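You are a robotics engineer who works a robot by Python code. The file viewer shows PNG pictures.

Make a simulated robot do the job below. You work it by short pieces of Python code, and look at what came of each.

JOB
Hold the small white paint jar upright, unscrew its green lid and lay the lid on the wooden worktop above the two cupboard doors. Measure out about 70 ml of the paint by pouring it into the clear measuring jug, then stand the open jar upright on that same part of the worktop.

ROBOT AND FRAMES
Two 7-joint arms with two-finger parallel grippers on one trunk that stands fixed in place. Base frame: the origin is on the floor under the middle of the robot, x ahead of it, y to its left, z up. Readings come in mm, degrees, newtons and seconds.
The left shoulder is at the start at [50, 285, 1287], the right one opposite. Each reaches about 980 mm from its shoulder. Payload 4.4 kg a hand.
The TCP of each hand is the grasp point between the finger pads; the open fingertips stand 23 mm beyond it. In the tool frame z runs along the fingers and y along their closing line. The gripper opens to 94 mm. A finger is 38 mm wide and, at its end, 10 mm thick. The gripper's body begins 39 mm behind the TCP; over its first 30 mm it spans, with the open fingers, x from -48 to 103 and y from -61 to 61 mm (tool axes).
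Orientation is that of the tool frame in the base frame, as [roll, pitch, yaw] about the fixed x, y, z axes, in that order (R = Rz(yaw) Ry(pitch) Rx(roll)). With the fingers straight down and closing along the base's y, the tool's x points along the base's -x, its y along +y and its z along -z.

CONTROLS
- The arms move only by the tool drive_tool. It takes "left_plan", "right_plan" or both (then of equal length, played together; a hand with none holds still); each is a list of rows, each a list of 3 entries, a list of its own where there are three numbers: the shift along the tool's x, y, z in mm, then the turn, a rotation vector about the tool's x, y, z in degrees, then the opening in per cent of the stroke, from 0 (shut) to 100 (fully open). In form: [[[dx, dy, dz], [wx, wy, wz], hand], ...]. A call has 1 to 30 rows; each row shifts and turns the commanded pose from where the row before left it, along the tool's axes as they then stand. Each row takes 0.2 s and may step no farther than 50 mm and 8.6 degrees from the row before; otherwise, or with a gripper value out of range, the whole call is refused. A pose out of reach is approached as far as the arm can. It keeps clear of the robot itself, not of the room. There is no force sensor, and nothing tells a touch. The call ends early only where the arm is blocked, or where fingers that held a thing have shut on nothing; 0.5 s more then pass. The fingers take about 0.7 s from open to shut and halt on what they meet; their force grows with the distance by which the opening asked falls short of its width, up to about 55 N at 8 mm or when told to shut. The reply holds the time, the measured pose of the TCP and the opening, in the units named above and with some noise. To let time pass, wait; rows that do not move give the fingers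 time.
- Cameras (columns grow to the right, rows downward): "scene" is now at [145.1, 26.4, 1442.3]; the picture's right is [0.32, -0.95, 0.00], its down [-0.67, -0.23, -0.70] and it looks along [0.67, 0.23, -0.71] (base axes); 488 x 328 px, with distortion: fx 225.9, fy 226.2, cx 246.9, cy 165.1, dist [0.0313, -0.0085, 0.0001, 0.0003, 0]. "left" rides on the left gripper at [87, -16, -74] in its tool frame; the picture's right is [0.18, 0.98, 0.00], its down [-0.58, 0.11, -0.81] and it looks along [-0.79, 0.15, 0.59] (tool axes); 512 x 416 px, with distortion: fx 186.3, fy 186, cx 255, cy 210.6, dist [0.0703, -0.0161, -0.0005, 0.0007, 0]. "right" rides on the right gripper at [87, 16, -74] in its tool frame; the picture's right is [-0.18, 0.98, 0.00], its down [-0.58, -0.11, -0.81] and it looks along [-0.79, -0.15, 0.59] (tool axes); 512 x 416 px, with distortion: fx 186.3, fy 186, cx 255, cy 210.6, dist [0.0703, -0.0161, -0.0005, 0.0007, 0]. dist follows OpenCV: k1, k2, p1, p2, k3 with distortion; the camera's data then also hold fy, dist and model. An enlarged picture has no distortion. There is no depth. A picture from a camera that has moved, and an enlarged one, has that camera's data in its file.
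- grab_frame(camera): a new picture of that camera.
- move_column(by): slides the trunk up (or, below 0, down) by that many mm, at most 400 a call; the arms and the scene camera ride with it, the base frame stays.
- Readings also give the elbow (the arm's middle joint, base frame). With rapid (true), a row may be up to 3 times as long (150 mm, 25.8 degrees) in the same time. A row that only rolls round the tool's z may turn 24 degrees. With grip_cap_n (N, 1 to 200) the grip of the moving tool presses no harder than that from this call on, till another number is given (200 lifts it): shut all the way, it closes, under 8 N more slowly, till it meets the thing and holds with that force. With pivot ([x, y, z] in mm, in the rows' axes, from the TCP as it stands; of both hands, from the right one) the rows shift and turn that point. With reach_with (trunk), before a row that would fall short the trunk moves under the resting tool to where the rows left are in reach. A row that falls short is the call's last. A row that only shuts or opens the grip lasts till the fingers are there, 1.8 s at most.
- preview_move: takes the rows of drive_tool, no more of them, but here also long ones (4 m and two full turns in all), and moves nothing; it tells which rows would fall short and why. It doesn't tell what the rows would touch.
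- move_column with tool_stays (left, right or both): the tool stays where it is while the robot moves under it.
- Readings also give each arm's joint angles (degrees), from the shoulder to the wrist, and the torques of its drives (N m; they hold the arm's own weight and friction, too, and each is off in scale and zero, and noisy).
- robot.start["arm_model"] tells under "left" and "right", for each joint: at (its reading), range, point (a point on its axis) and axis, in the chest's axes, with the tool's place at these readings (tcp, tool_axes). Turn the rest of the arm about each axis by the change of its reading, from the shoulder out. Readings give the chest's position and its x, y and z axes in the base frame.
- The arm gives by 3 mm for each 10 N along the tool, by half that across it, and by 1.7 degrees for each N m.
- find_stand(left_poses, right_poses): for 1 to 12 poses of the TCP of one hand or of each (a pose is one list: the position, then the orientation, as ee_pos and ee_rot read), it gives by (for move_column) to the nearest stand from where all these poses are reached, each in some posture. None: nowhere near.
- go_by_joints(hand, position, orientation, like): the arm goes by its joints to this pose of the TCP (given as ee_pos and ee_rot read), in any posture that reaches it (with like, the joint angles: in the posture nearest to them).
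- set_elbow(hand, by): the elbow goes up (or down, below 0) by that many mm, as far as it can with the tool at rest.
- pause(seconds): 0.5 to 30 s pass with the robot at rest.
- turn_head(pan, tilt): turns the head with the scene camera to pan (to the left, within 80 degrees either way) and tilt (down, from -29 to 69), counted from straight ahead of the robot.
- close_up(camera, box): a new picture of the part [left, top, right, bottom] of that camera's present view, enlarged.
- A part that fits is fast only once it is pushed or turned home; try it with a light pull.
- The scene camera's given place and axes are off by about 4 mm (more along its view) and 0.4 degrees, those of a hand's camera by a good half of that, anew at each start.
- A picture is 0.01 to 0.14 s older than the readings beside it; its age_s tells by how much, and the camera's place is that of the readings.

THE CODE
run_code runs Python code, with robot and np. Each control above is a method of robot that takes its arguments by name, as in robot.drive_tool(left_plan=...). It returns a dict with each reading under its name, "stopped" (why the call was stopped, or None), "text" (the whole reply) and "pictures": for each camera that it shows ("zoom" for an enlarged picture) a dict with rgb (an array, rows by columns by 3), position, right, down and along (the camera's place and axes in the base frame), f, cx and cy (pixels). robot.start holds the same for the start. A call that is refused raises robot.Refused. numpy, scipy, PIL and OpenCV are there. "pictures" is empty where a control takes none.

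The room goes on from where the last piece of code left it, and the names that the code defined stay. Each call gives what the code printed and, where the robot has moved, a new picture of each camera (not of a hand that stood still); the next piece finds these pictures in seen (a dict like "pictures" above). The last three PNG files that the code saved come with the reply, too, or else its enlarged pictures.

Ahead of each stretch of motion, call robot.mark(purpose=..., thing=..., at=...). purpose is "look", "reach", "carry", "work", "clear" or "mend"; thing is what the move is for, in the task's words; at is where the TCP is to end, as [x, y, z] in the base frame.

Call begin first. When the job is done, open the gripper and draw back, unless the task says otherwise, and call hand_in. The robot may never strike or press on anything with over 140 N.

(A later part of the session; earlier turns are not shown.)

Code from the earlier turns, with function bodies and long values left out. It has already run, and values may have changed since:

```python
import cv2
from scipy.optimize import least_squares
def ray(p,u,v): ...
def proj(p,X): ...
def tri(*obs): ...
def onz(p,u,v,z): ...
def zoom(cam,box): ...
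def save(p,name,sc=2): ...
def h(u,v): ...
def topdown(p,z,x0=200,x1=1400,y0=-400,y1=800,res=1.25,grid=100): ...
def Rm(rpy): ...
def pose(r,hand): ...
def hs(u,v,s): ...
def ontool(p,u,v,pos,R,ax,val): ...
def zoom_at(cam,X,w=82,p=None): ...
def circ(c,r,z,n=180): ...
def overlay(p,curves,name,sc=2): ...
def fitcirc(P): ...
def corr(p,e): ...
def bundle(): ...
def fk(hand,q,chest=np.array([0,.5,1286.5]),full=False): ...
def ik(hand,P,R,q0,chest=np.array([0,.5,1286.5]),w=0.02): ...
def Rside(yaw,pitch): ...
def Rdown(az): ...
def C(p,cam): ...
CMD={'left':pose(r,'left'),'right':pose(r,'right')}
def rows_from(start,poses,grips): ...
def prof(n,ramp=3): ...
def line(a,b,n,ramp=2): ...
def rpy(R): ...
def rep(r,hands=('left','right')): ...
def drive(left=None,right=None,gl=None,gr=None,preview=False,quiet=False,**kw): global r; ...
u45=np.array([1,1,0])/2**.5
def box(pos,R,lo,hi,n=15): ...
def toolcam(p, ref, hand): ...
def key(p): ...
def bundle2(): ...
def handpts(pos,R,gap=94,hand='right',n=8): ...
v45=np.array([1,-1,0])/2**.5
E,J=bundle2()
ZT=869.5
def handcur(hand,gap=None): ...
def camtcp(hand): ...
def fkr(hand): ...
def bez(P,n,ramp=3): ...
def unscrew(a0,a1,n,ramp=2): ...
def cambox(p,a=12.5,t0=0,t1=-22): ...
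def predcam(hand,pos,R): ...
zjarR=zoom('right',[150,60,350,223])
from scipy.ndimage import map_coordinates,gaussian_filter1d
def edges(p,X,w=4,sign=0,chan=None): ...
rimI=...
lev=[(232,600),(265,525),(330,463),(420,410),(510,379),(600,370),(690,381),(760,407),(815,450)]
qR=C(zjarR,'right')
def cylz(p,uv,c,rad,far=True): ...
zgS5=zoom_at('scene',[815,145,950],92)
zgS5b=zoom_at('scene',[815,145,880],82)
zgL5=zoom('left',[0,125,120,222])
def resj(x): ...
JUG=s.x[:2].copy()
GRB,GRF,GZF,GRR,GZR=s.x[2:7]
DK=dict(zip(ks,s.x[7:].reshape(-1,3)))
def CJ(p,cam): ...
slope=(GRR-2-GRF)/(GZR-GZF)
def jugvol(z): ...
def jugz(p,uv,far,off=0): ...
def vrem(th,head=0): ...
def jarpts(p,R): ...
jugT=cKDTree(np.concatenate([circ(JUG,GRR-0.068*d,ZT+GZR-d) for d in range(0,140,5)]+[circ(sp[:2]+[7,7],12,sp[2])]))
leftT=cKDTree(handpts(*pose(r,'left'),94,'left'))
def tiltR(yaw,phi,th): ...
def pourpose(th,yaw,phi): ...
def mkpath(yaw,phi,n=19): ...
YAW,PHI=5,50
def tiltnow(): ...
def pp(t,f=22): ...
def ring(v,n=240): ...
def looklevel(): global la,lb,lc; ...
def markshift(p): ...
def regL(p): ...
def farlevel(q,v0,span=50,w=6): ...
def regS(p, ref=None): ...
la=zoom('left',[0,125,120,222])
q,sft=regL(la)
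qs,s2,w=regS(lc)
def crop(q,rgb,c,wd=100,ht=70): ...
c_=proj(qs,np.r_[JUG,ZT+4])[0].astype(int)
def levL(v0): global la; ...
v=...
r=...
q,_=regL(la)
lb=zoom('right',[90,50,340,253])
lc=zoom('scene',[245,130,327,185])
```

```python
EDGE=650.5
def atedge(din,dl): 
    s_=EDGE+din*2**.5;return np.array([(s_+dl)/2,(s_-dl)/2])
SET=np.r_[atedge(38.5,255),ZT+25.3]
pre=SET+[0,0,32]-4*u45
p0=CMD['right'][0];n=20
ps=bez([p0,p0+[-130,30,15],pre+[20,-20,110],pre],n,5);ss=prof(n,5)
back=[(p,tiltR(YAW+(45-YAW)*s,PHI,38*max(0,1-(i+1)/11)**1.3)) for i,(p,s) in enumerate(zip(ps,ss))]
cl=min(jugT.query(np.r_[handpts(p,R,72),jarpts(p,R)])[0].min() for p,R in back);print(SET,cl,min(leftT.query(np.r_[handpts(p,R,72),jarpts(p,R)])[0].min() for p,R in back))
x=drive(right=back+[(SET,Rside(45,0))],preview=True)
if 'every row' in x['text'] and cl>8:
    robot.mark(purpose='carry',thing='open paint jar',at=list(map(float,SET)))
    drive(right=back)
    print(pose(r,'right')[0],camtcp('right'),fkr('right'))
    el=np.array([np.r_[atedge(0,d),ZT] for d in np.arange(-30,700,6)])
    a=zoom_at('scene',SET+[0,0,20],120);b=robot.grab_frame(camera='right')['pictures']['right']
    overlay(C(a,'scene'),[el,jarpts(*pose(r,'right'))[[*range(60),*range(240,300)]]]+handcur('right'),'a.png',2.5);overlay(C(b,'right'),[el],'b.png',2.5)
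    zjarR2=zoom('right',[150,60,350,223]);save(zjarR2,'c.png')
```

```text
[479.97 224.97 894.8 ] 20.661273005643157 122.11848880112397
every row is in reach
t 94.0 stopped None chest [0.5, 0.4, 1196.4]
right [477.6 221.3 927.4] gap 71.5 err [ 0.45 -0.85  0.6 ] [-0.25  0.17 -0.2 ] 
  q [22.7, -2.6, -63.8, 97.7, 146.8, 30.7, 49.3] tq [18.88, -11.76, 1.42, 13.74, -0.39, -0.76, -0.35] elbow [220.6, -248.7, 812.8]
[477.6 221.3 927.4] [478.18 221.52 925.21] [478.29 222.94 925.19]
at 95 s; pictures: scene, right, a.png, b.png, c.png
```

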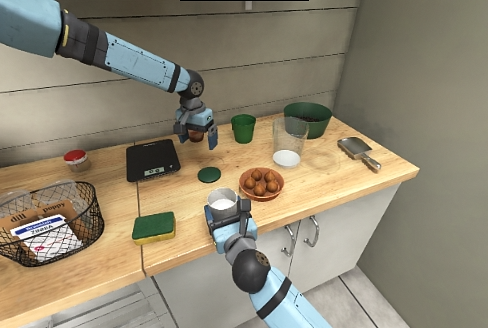

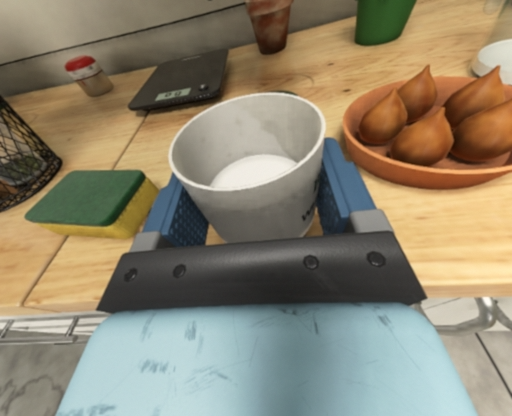

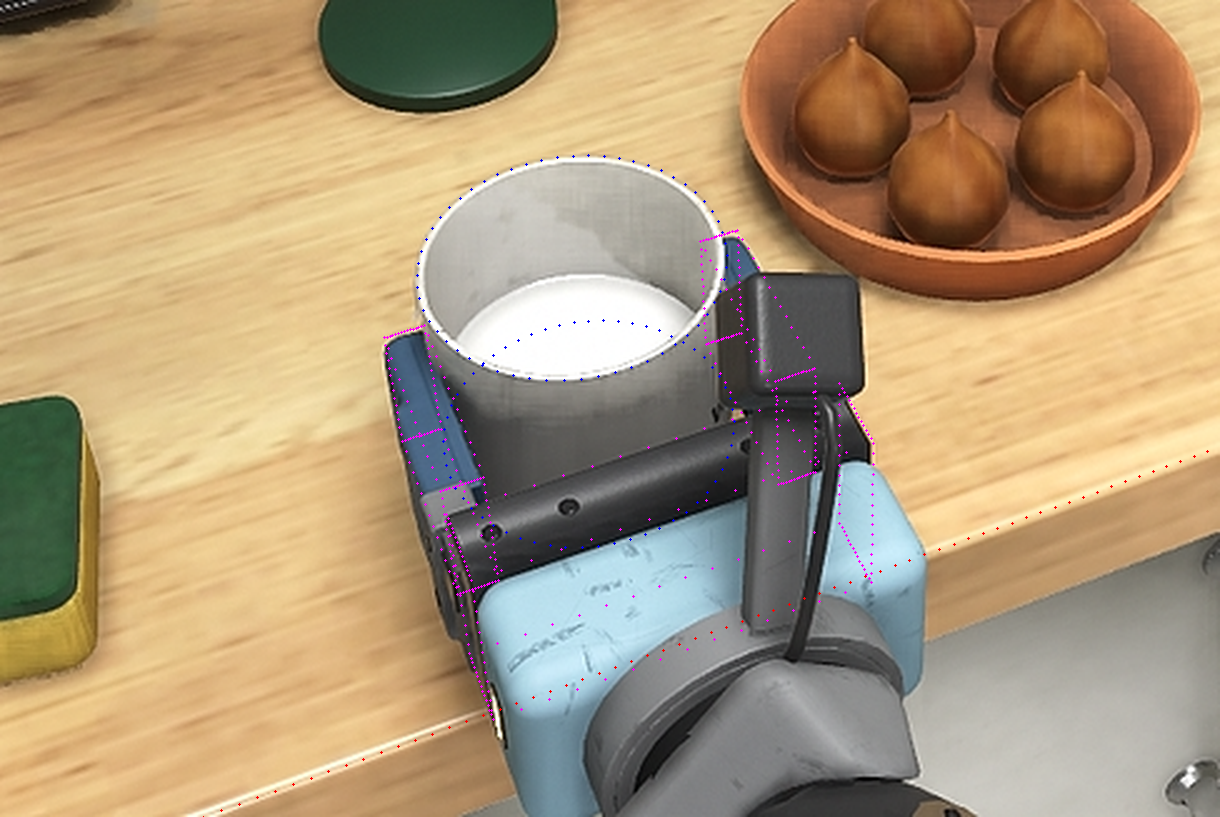

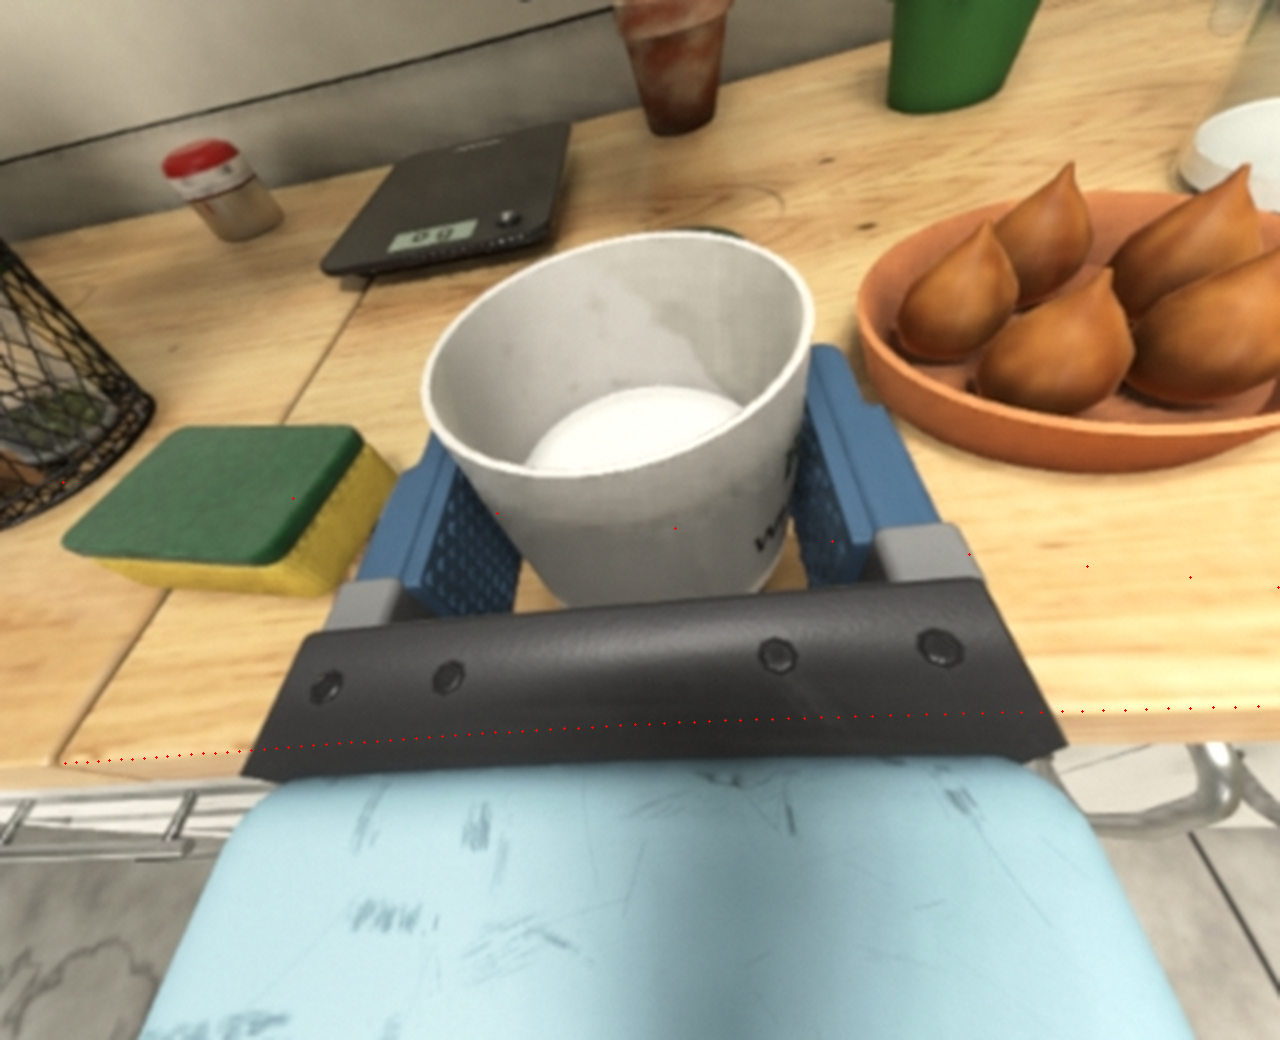

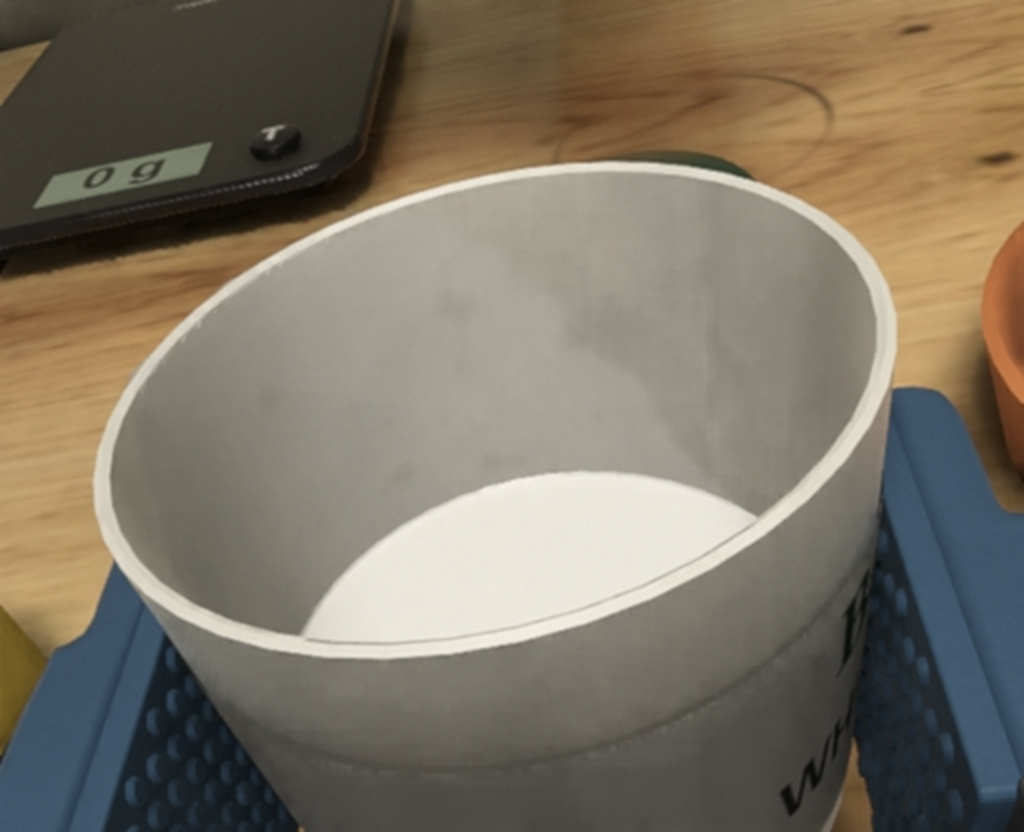

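```python
lev2=[(303,633),(335,583),(400,527),(490,485),(585,471),(670,480),(750,513)]
z=969.0;c,ri,_=fitcirc([onz(qR,*h(*q),z) for q in rimI])
d1=np.median([z-cylz(qR,h(*q),c,ri) for q in lev]);d2=np.median([z-cylz(qR,h(*q),c,ri) for q in lev2]);print(ri,d1,d2,'ml gone from jar',np.pi*ri**2*(d2-d1)/1000)
SET=np.r_[atedge(37.5,255),895.3]
p0=CMD['right'][0]
robot.mark(purpose='carry',thing='open paint jar',at=list(map(float,SET)))
ps=[p0+(SET-p0)*s for s in (.12,.34,.58,.78,.9,.97,1)]
drive(right=[(p,Rside(45,0.3)) for p in ps])
print(pose(r,'right')[0],camtcp('right'),fkr('right'),tiltnow())
a=zoom_at('scene',SET+[0,0,10],100);b=robot.grab_frame(camera='right')['pictures']['right']
overlay(C(a,'scene'),[el]+handcur('right'),'a.png',2.5);overlay(C(b,'right'),[el[:80]],'b.png',2)
```

```text
34.872715039490956 24.26807586200914 39.74041674451155 ml gone from jar 59.11224040291475
t 96.2 stopped None chest [0.4, 0.4, 1197.4]
right [479.9 224.3 894. ] gap 71.5 err [ 0.63  0.03 -1.3 ] [-0.14 -0.03 -0.2 ] 
  q [22.2, -1.9, -65.1, 94.2, 140.1, 28.0, 56.6] tq [18.23, -10.9, 1.48, 13.38, -0.47, -0.77, -0.26] elbow [216.5, -250.3, 812.0]
[479.9 224.3 894. ] [478.86 224.15 894.08] [479.45 224.42 893.51] 0.400000000001291
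at 96 s; pictures: scene, right, a.png, b.png
```

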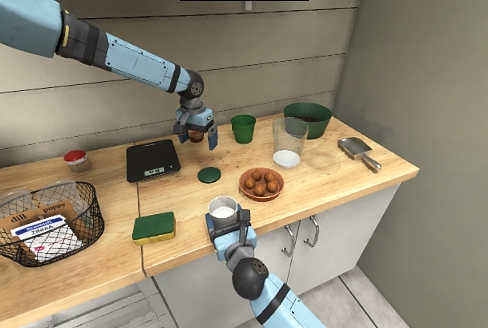

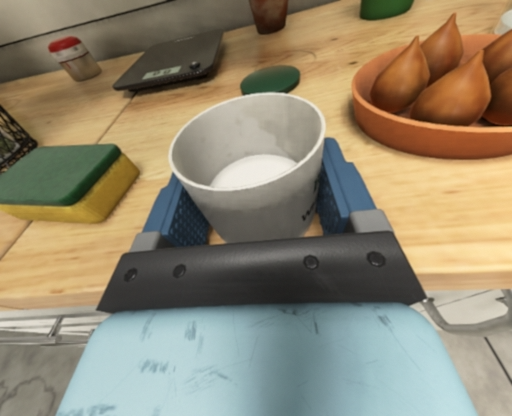

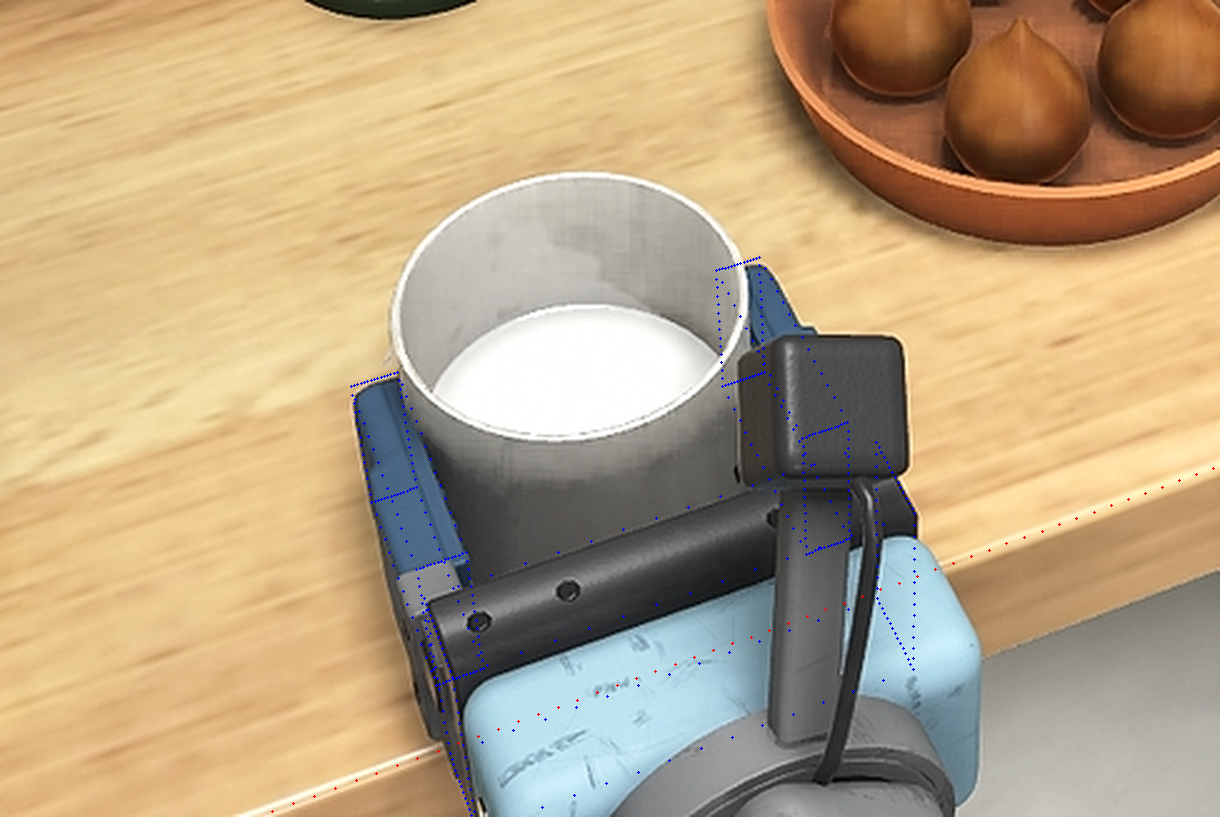

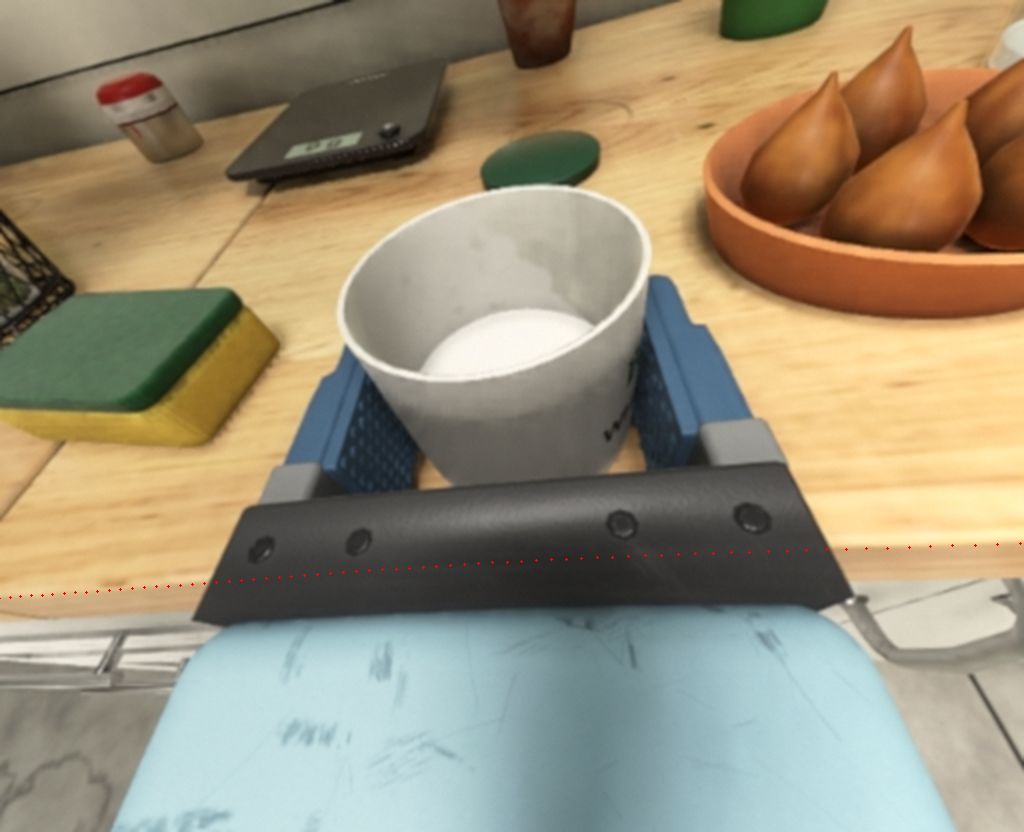

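```python
r=robot.pause(seconds=4)
zjarR3=zoom('right',[150,60,350,223])
def jardepth(p,d0):
    q=dict(qR);q['rgb']=p['rgb'];a=np.radians(np.linspace(15,95,60));X=np.c_[c[0]+ri*np.cos(a),c[1]+ri*np.sin(a),np.full(60,z-d0)]
    d=[z-cylz(q,uv,c,ri) for uv in edges(q,X,14)];return np.median(d),np.percentile(d,[10,90])
print(jardepth(zjarR,24),jardepth(zjarR2,41),jardepth(zjarR3,41))
print(levL(72))
# liquid edge on the wall at 52 deg
qb=dict(qR);qb.update({k:lb[k] for k in('f','cx','cy')})
print([round(z-cylz(qb,hs(*uv,1.5),c,ri),1) for uv in [(420,183),(480,208),(540,252),(590,305),(622,345)]])
print('38deg',[round(z-cylz(qb,hs(*uv,1.5),c,ri),1) for uv in [(311,380),(322,315),(360,270),(420,250),(500,258),(570,290),(622,342)]])
lc=zoom('scene',[245,130,327,185]);qs,s2,w=regS(lc);print(farlevel(qs,72,w=3))
save(zjarR3,'a.png');q,_=regL(la);overlay(q,[ring(0,90),ring(50,90),ring(70,90)],'b.png')
overlay(crop(qs,lc['rgb'],c_),[ring(0,90),ring(50,90),ring(70,90)],'c.png',5)
```

```text
(np.float64(24.232724635563386), array([24.11, 24.32])) (np.float64(39.921532650635925), array([39.41, 40.86])) (np.float64(39.921532650635925), array([39.41, 40.86]))
(np.float64(75.07188548601047), array([74.46, 76.64]))
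[np.float64(5.4), np.float64(13.4), np.float64(24.7), np.float64(37.0), np.float64(45.4)]
38deg [np.float64(21.3), np.float64(16.4), np.float64(15.2), np.float64(18.1), np.float64(25.3), np.float64(33.9), np.float64(44.5)]
(np.float64(81.48050046844628), array([81.03, 82.23]))
at 100 s; pictures: scene, a.png, b.png, c.png
```

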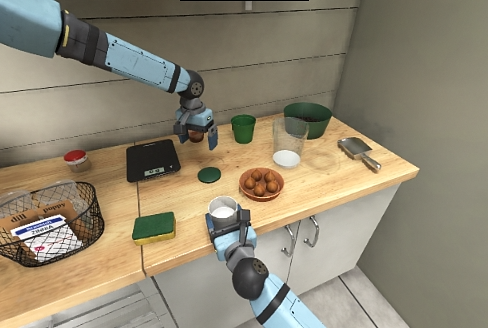

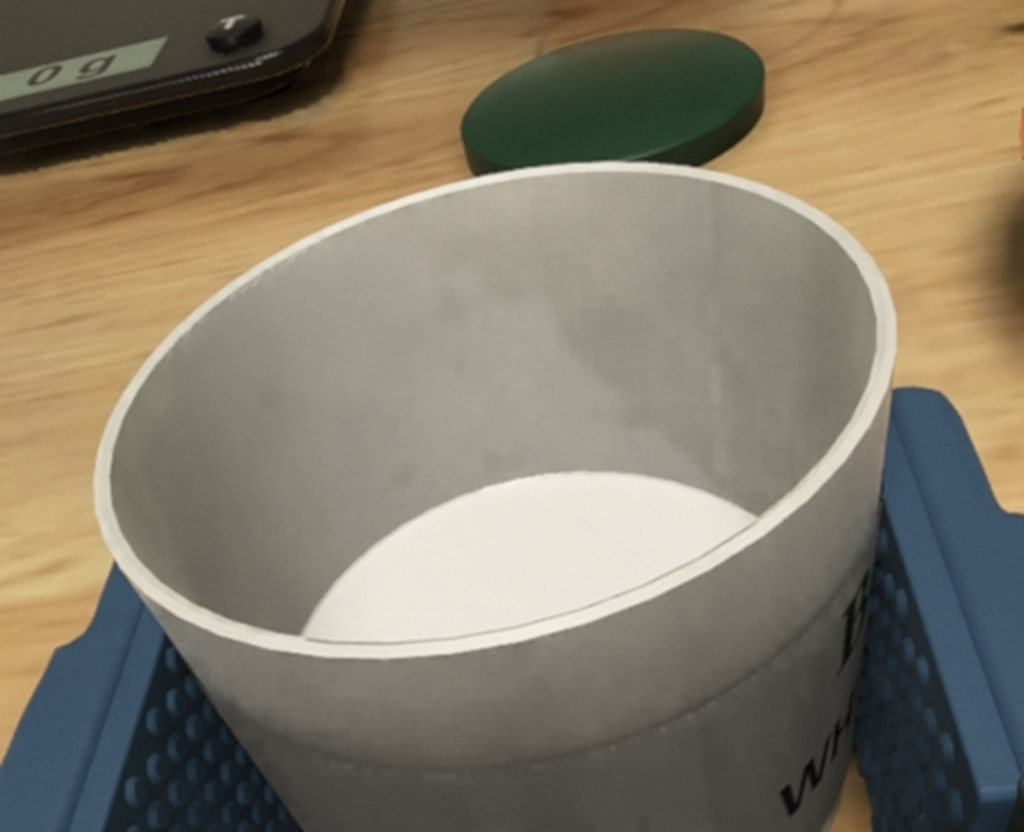

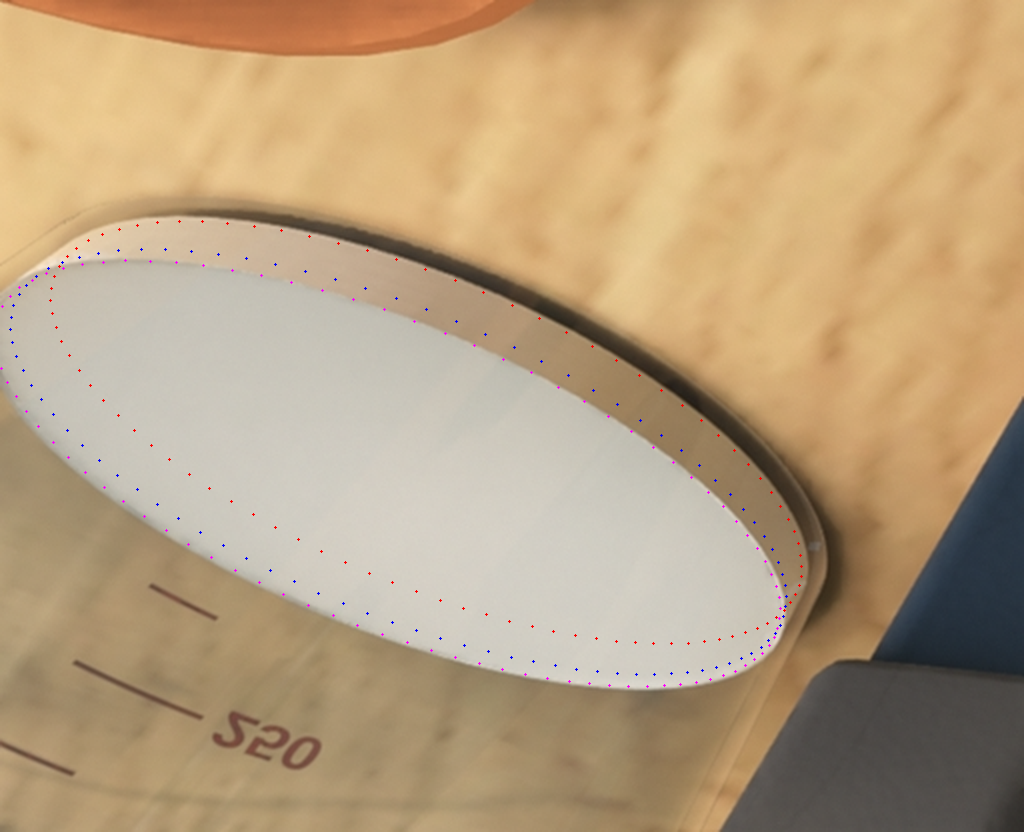

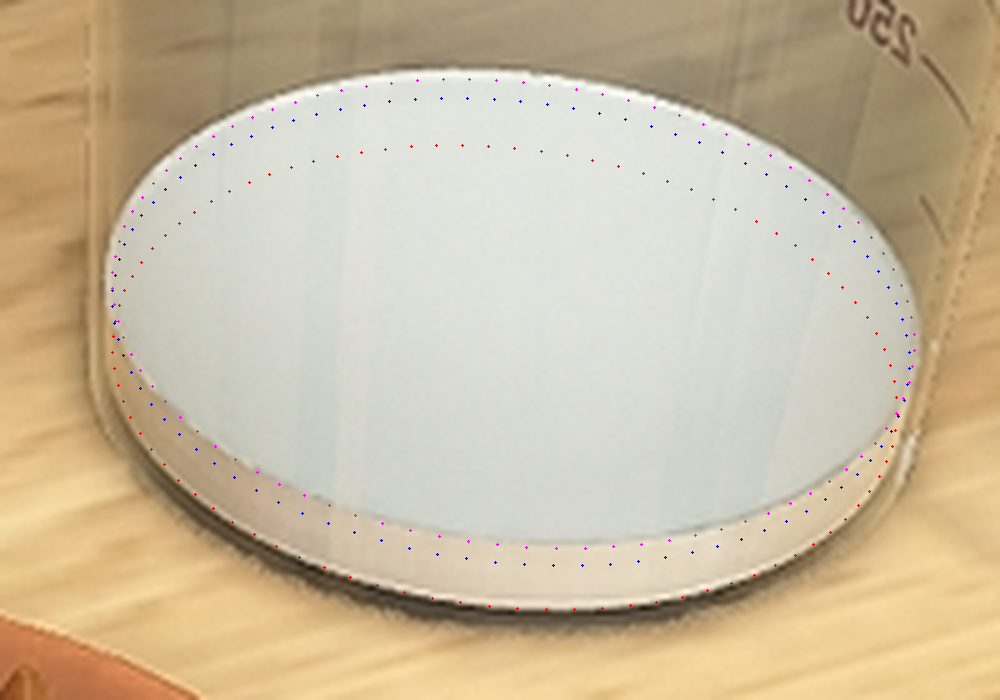

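```python
zm=zoom('left',[10,140,96,210])
qm=dict(q);qm.update({k:zm[k] for k in('rgb','f')});sc_=zm['f']/la['f'];qm['cx']=zm['cx']+sft[0]*sc_;qm['cy']=zm['cy']+sft[1]*sc_
def stretch(a,lo,hi): return np.clip((np.array(a,float)-lo)/(hi-lo)*255,0,255)
g=np.array(zm['rgb'],float).mean(2);m_=np.median(g[180:240,200:300]);save(stretch(zm['rgb'],m_-45,m_+25),'a.png',2.2)
def radial(q,cc,r0,zz,angs,half=12):
    g=np.array(q['rgb'],float).mean(2);ds=np.arange(-1,8.1,.5);print('d   ',ds)
    for a0 in angs:
        a=np.radians(np.linspace(a0-half,a0+half,60));row=[]
        for d in ds:
            uv=proj(q,np.c_[cc[0]+(r0-d)*np.cos(a),cc[1]+(r0-d)*np.sin(a),np.full(60,zz)]);row.append(map_coordinates(g,[uv[:,1],uv[:,0]],order=1).mean())
        print(a0,np.round(row).astype(int).tolist())
z72=ring(72)[0,2];radial(qm,JUG,GRF+slope*10+.5,z72,[-90,-45,0,30,45,90,135,180])
zj6=zoom('right',[215,125,301,195]);qj=dict(qR);qj.update({k:zj6[k] for k in('rgb','f','cx','cy')})
g=np.array(zj6['rgb'],float).mean(2);m_=np.percentile(g,88);save(stretch(zj6['rgb'],m_-45,m_+20),'b.png',2.2)
radial(qj,c,ri,z-39.8,[20,45,70])
qj0=dict(qR);radial(qj0,c,ri,z-24.25,[20,45,70,100])
g=np.array(zjarR['rgb'],float).mean(2);m_=np.median(g[230:270,200:300]);save(stretch(zjarR['rgb'],m_-45,m_+20),'c.png',2.2)
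def wallpts(qq,uvs):
    out=[]
    for uv in uvs:
        zz=cylz(qq,uv,c,ri);P=onz(qq,*uv,zz);out.append((np.degrees(np.arctan2(P[1]-c[1],P[0]-c[0]))-45-PHI,z-zz))
    return np.array(out)
for th,uvs in ((52,[(290,390),(283,310),(290,240),(420,183),(480,208),(540,252),(590,305),(622,345)]),(38,[(311,380),(322,315),(360,270),(420,250),(500,258),(570,290),(622,342)])):
    W=wallpts(qb,[hs(*uv,1.5) for uv in uvs]);print(th,W[:,0].round(),'depth at lip',W[:,1]-ri*(1-np.cos(np.radians(W[:,0])))*np.tan(np.radians(th)))
zz_=zoom('right',[110,40,410,284]);q0=dict(qR);q0.update({k:zz_[k] for k in('f','cx','cy')})
print(wallpts(q0,[h(*uv) for uv in [(540,311),(420,335),(325,403),(640,332)]]))
```

```text
d    [-1.  -0.5  0.   0.5  1.   1.5  2.   2.5  3.   3.5  4.   4.5  5.   5.5
  6.   6.5  7.   7.5  8. ]
-90 [38, 44, 52, 60, 66, 73, 84, 91, 98, 107, 113, 122, 131, 140, 151, 160, 172, 172, 172]
-45 [119, 122, 135, 152, 159, 164, 169, 172, 173, 174, 175, 175, 176, 176, 176, 176, 176, 176, 177]
0 [103, 105, 130, 168, 181, 184, 185, 185, 184, 183, 182, 181, 181, 180, 180, 180, 180, 180, 180]
30 [102, 101, 140, 176, 184, 184, 182, 180, 178, 178, 177, 177, 177, 177, 177, 177, 178, 178, 178]
45 [105, 104, 157, 177, 180, 178, 175, 174, 174, 173, 173, 173, 173, 174, 174, 174, 175, 175, 175]
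90 [128, 152, 175, 168, 168, 169, 170, 170, 170, 171, 171, 171, 171, 172, 172, 172, 172, 173, 173]
135 [124, 132, 156, 162, 162, 163, 164, 165, 165, 165, 166, 166, 166, 167, 167, 167, 167, 168, 168]
180 [169, 169, 166, 158, 162, 163, 164, 165, 166, 166, 167, 167, 167, 168, 168, 168, 168, 169, 169]
d    [-1.  -0.5  0.   0.5  1.   1.5  2.   2.5  3.   3.5  4.   4.5  5.   5.5
  6.   6.5  7.   7.5  8. ]
20 [111, 111, 111, 111, 114, 148, 171, 186, 186, 186, 185, 185, 184, 184, 183, 183, 183, 183, 182]
45 [114, 114, 113, 142, 183, 179, 189, 188, 187, 187, 186, 186, 185, 184, 184, 184, 184, 183, 183]
70 [109, 110, 143, 176, 187, 189, 188, 187, 186, 186, 185, 184, 184, 184, 184, 184, 183, 183, 183]
d    [-1.  -0.5  0.   0.5  1.   1.5  2.   2.5  3.   3.5  4.   4.5  5.   5.5
  6.   6.5  7.   7.5  8. ]
20 [116, 119, 159, 207, 211, 209, 207, 204, 203, 202, 201, 201, 201, 201, 201, 201, 201, 201, 201]
45 [115, 120, 160, 205, 214, 211, 209, 207, 205, 204, 203, 202, 202, 202, 202, 202, 203, 203, 202]
70 [112, 125, 176, 213, 215, 212, 209, 206, 204, 203, 202, 201, 202, 202, 202, 202, 202, 202, 202]
100 [111, 136, 193, 209, 207, 205, 203, 201, 200, 200, 200, 200, 200, 200, 200, 200, 200, 200, 200]
52 [ 57.  34.  17. -31. -48. -65. -83. -96.] depth at lip [-6.21  0.48 -0.58 -0.88 -1.11 -1.4  -1.81 -3.87]
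38 [ 41.  20.  -1. -24. -51. -75. -96.] depth at lip [14.68 14.7  15.17 15.76 15.31 13.73 14.41]
[[ -66.04   24.42]
 [ -25.94   24.16]
 [  14.     24.17]
 [-101.36   24.35]]
at 100 s; pictures: a.png, b.png, c.png
```

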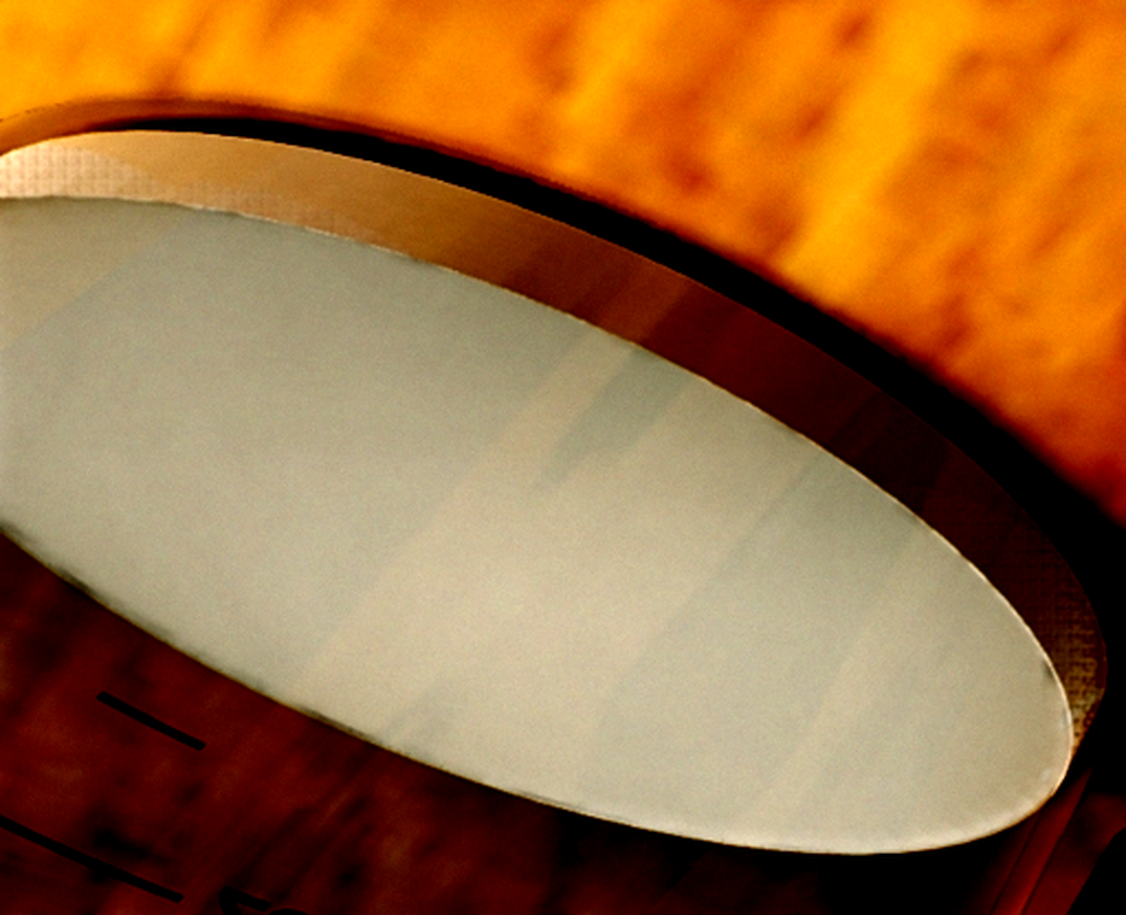

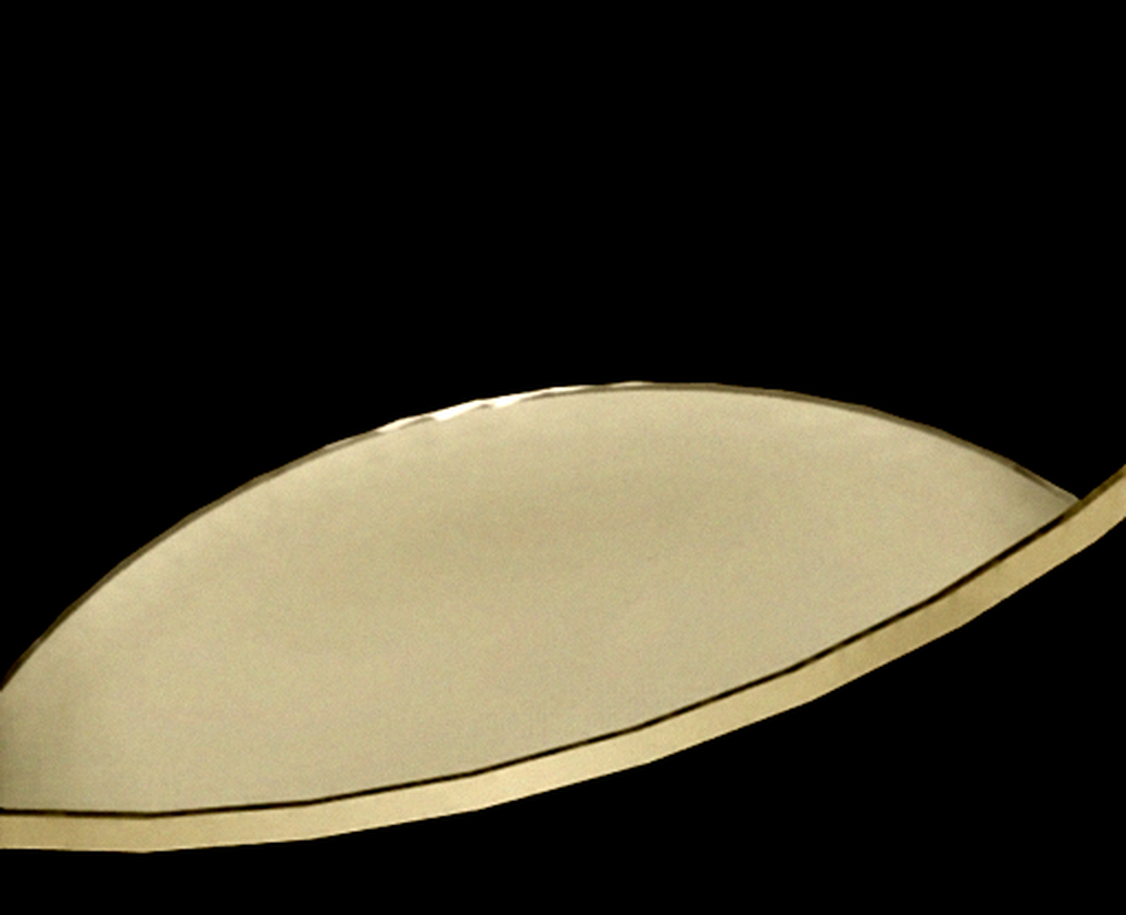

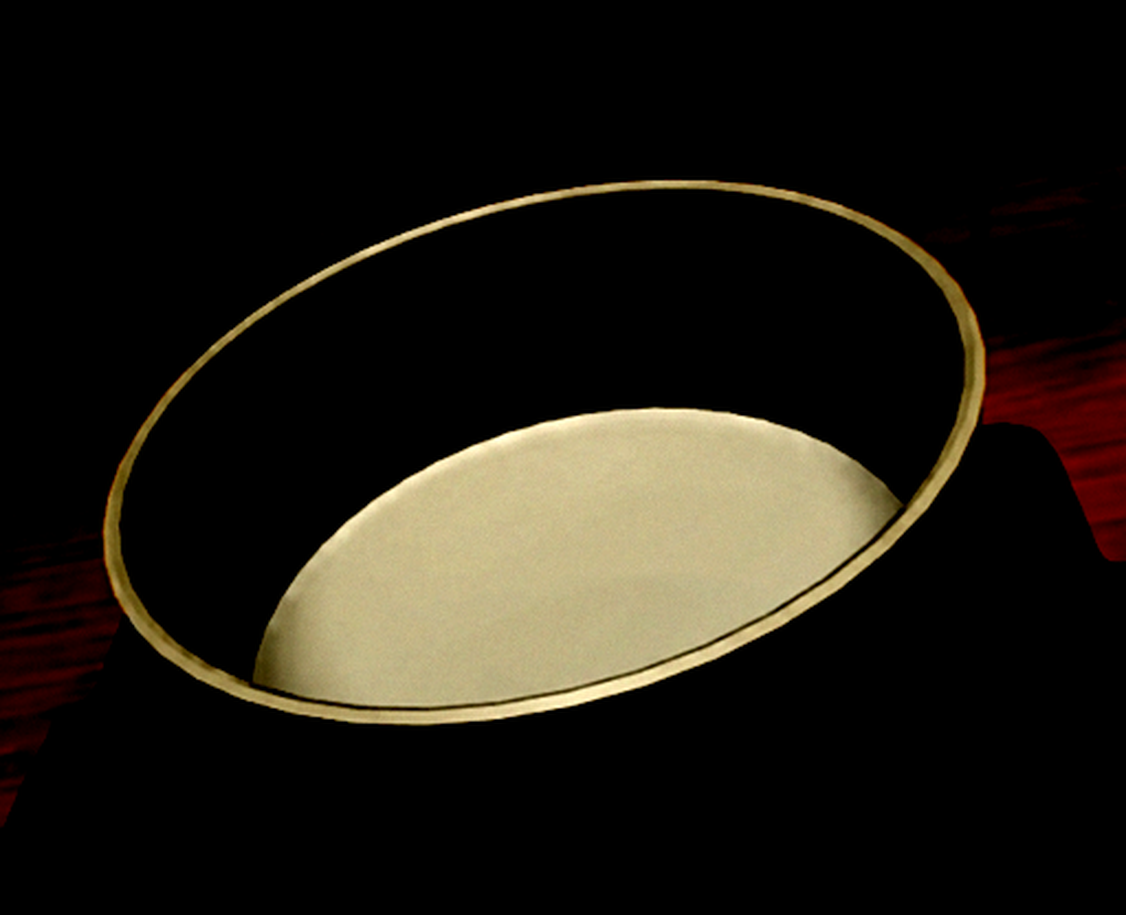

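```python
def planefit(qq,d0,a0,a1,w):
    a=np.radians(np.linspace(a0,a1,100));X=np.c_[c[0]+ri*np.cos(a),c[1]+ri*np.sin(a),np.full(100,z-d0)]
    W=wallpts(qq,edges(qq,X,w));an=np.radians(W[:,0]);A_=np.c_[np.ones(100),np.cos(an),np.sin(an)]
    s=least_squares(lambda x:A_@x-W[:,1],[d0,0,0],loss='soft_l1',f_scale=.15)
    print(W[::9].round(1).tolist());return s.x,np.median(np.abs(s.fun))
f0=planefit(dict(qR),24.3,-12,128,6);print(f0)
q3=dict(qR);q3['rgb']=zjarR3['rgb'];f1=planefit(q3,40.3,8,112,8);print(f1)
print('gone',np.pi*ri**2*(f1[0][0]-f0[0][0])/1000)
zs6=zoom_at('scene',np.r_[SET[:2]+9.5,925],82);save(zs6,'a.png',2.5)
```

```text
[[-107.1, 24.2], [-94.3, 24.2], [-81.6, 24.3], [-68.8, 24.3], [-56.1, 24.3], [-43.4, 24.2], [-30.6, 24.3], [-17.9, 24.1], [-5.1, 24.1], [7.7, 24.1], [20.6, 23.9], [33.8, 23.6]]
(array([23.82,  0.21, -0.43]), np.float64(0.027864783902643353))
[[-86.5, 41.3], [-77.2, 41.1], [-67.9, 40.8], [-58.6, 40.4], [-49.2, 40.1], [-39.7, 40.0], [-30.2, 39.8], [-20.7, 39.6], [-11.1, 39.4], [-1.5, 39.4], [8.1, 39.3], [17.7, 39.2]]
(array([41.11, -1.78, -0.32]), np.float64(0.0427459288842158))
gone 66.05216619707029
at 100 s; pictures: a.png
```

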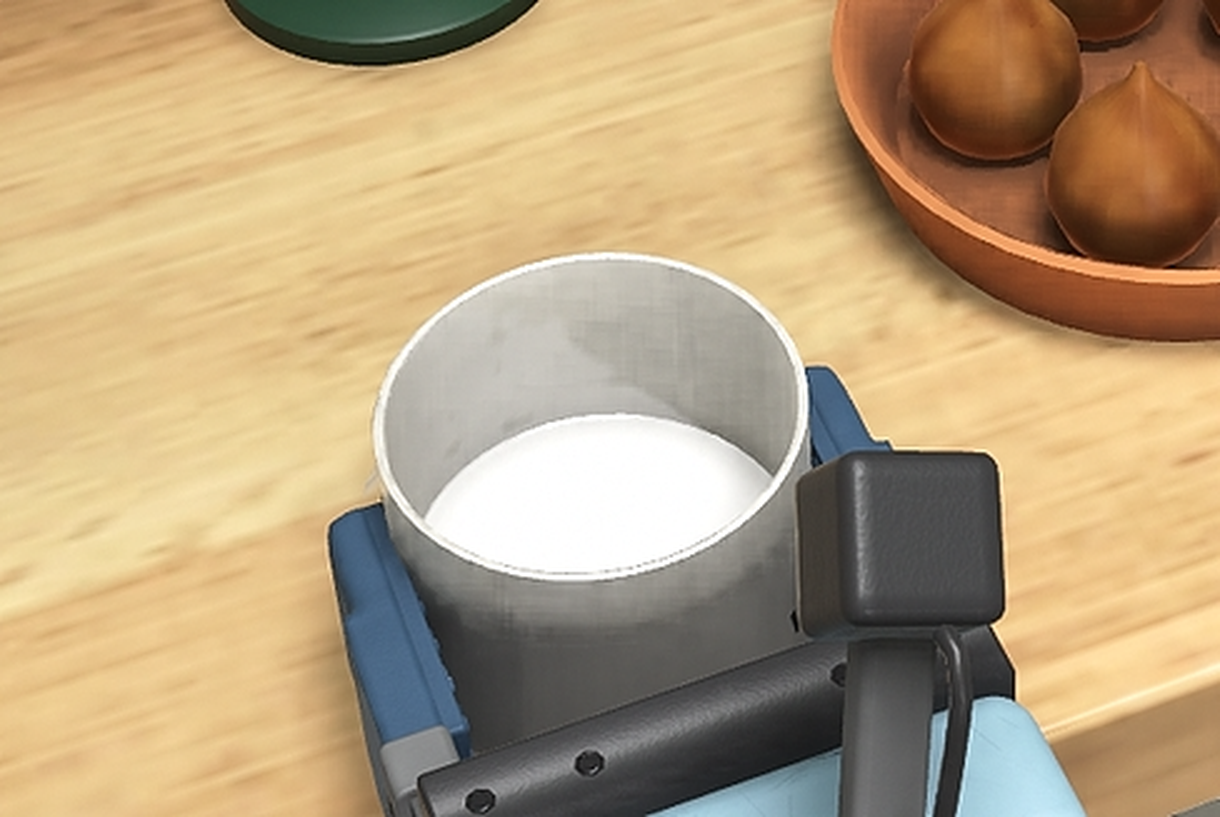

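```python
p0,R0=CMD['right'];pe=p0-120*u45+[0,0,70]+25*v45
robot.mark(purpose='clear',thing='open paint jar',at=list(map(float,pe)))
drive(right=[(p0,R0)],gr=100)
zb=zoom('right',[110,60,410,304]);save(zb,'b.png',1.5)
pl=[(p,R0) for p in bez([p0,p0-85*u45+[0,0,8],pe],8,3)]
x=drive(right=pl,preview=True)
if 'every row' in x['text'] and r['right_finger_gap']>90: drive(right=pl)
a=zoom('scene',[130,100,400,281]);save(a,'a.png',2.5)
zf=zoom_at('scene',np.r_[SET[:2]+9.5,895],82);JF=SET[:2]+9.5
overlay(C(zf,'scene'),[circ(JF,37,ZT,60),circ(JF,37,ZT+60.5,60)],'c.png',2.5)
```

```text
t 101.1 stopped None chest [0.3, 0.4, 1197.3]
right [479.8 224.3 894. ] gap 93.4 err [ 0.53  0.03 -1.3 ] [-0.04 -0.06 -0.2 ] 
  q [22.2, -1.9, -65.1, 94.2, 140.1, 28.0, 56.6] tq [18.09, -10.95, 1.11, 12.93, -0.4, -0.62, -0.32] elbow [216.5, -250.3, 812.0]
every row is in reach
t 103.4 stopped None chest [0.2, 0.4, 1197.3]
right [411.4 122.9 965.7] gap 93.4 err [-0.69  1.16  0.4 ] [-0.04 -0.05 -0.3 ] 
  q [21.8, 11.7, -67.6, 119.7, 150.3, 40.8, 49.4] tq [16.65, -5.54, 2.09, 11.97, -0.4, -0.71, -0.3] elbow [211.0, -350.4, 814.2]
at 103 s; pictures: scene, right, b.png, a.png, c.png
```

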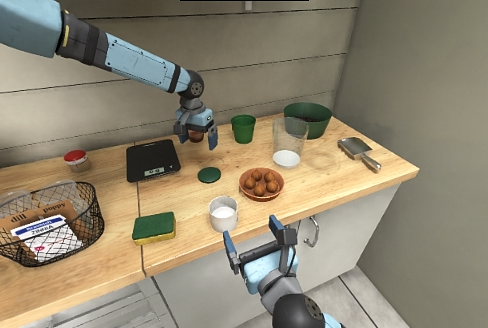

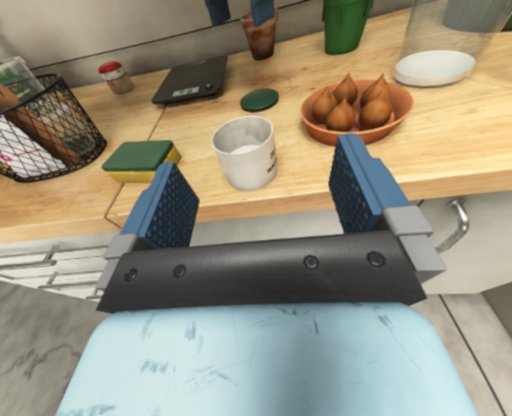

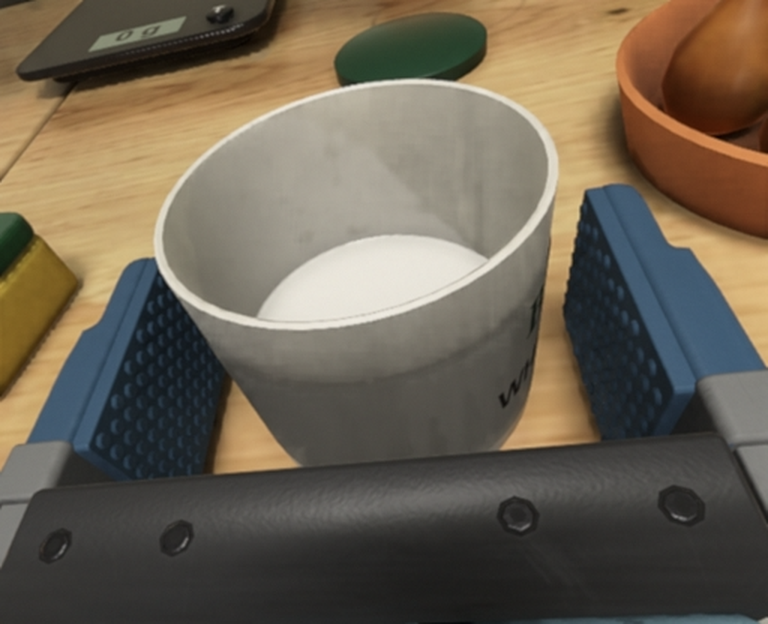

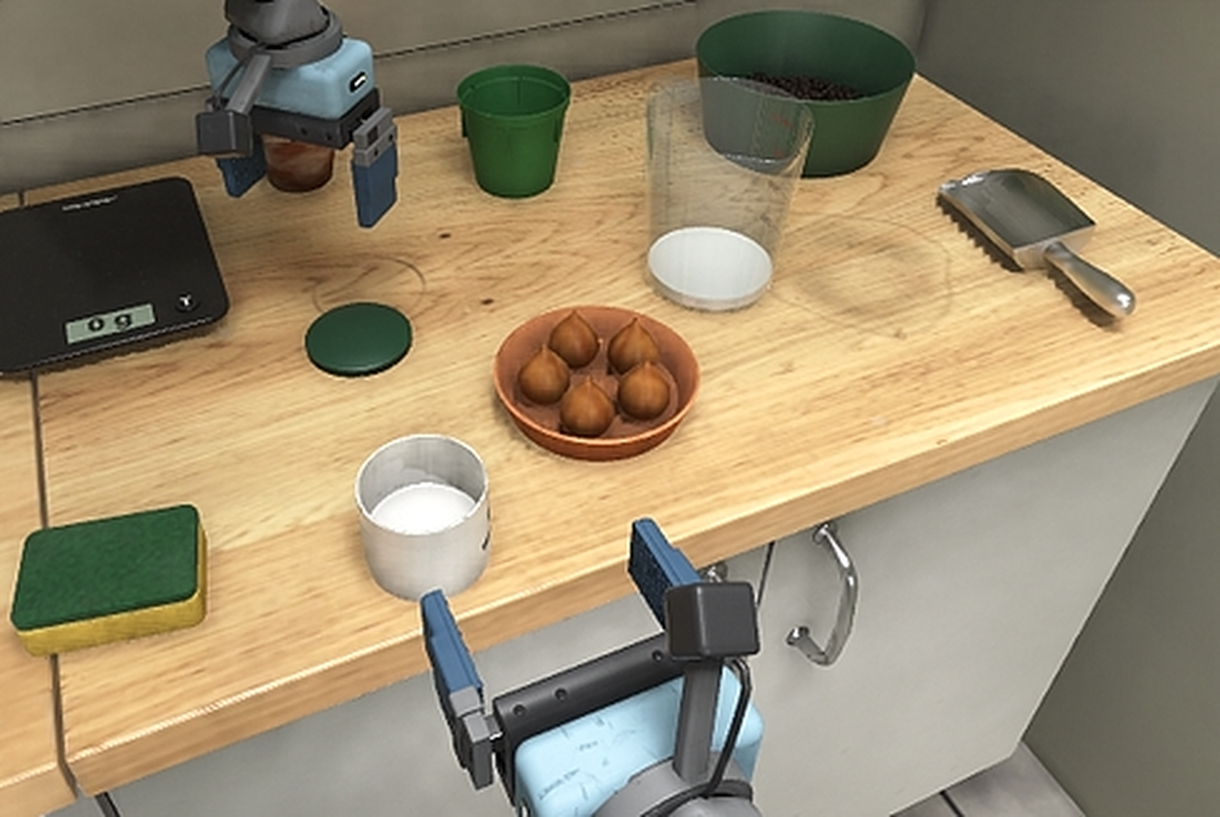

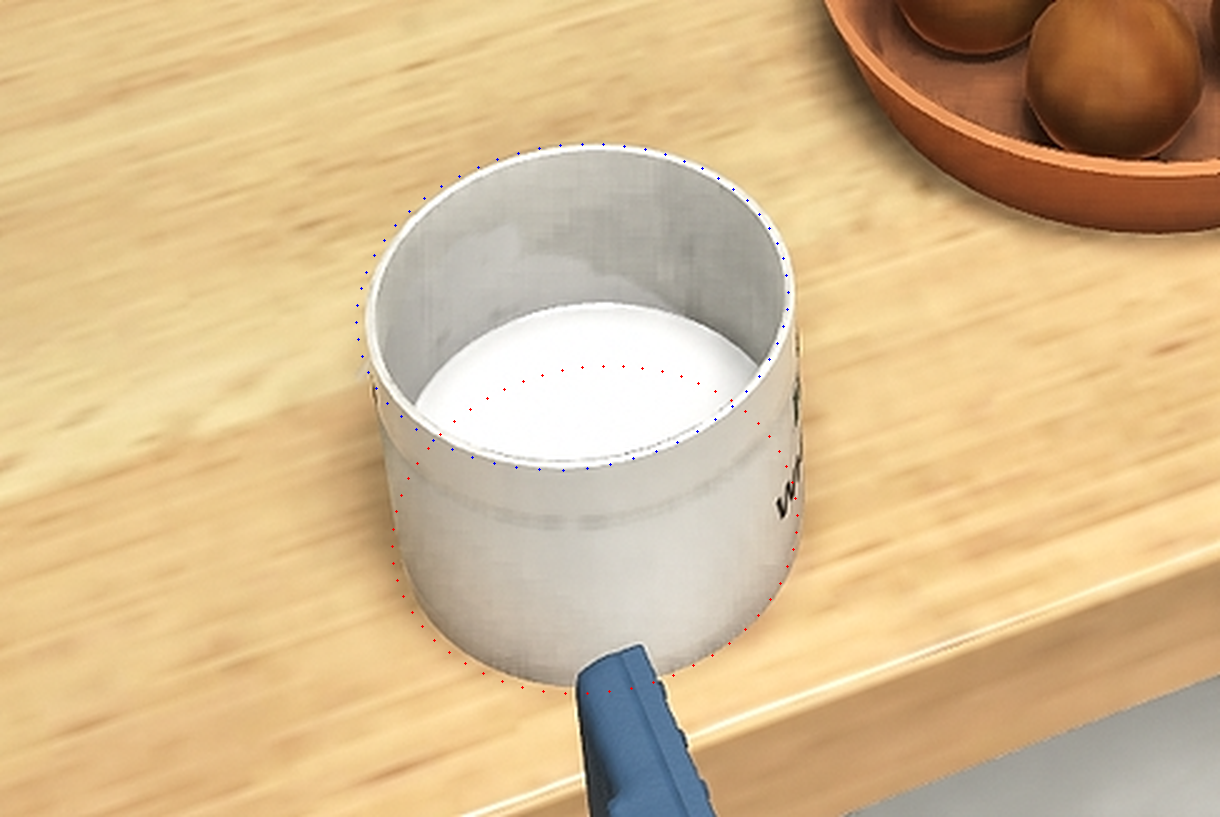

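```python
print(levL(72))
save(zoom('scene',[190,135,340,235]),'a.png',2.5);save(zoom('right',[200,30,500,274]),'b.png',2.5)
```

```text
(np.float64(74.93062944248405), array([74.44, 76.44]))
at 103 s; pictures: a.png, b.png
```

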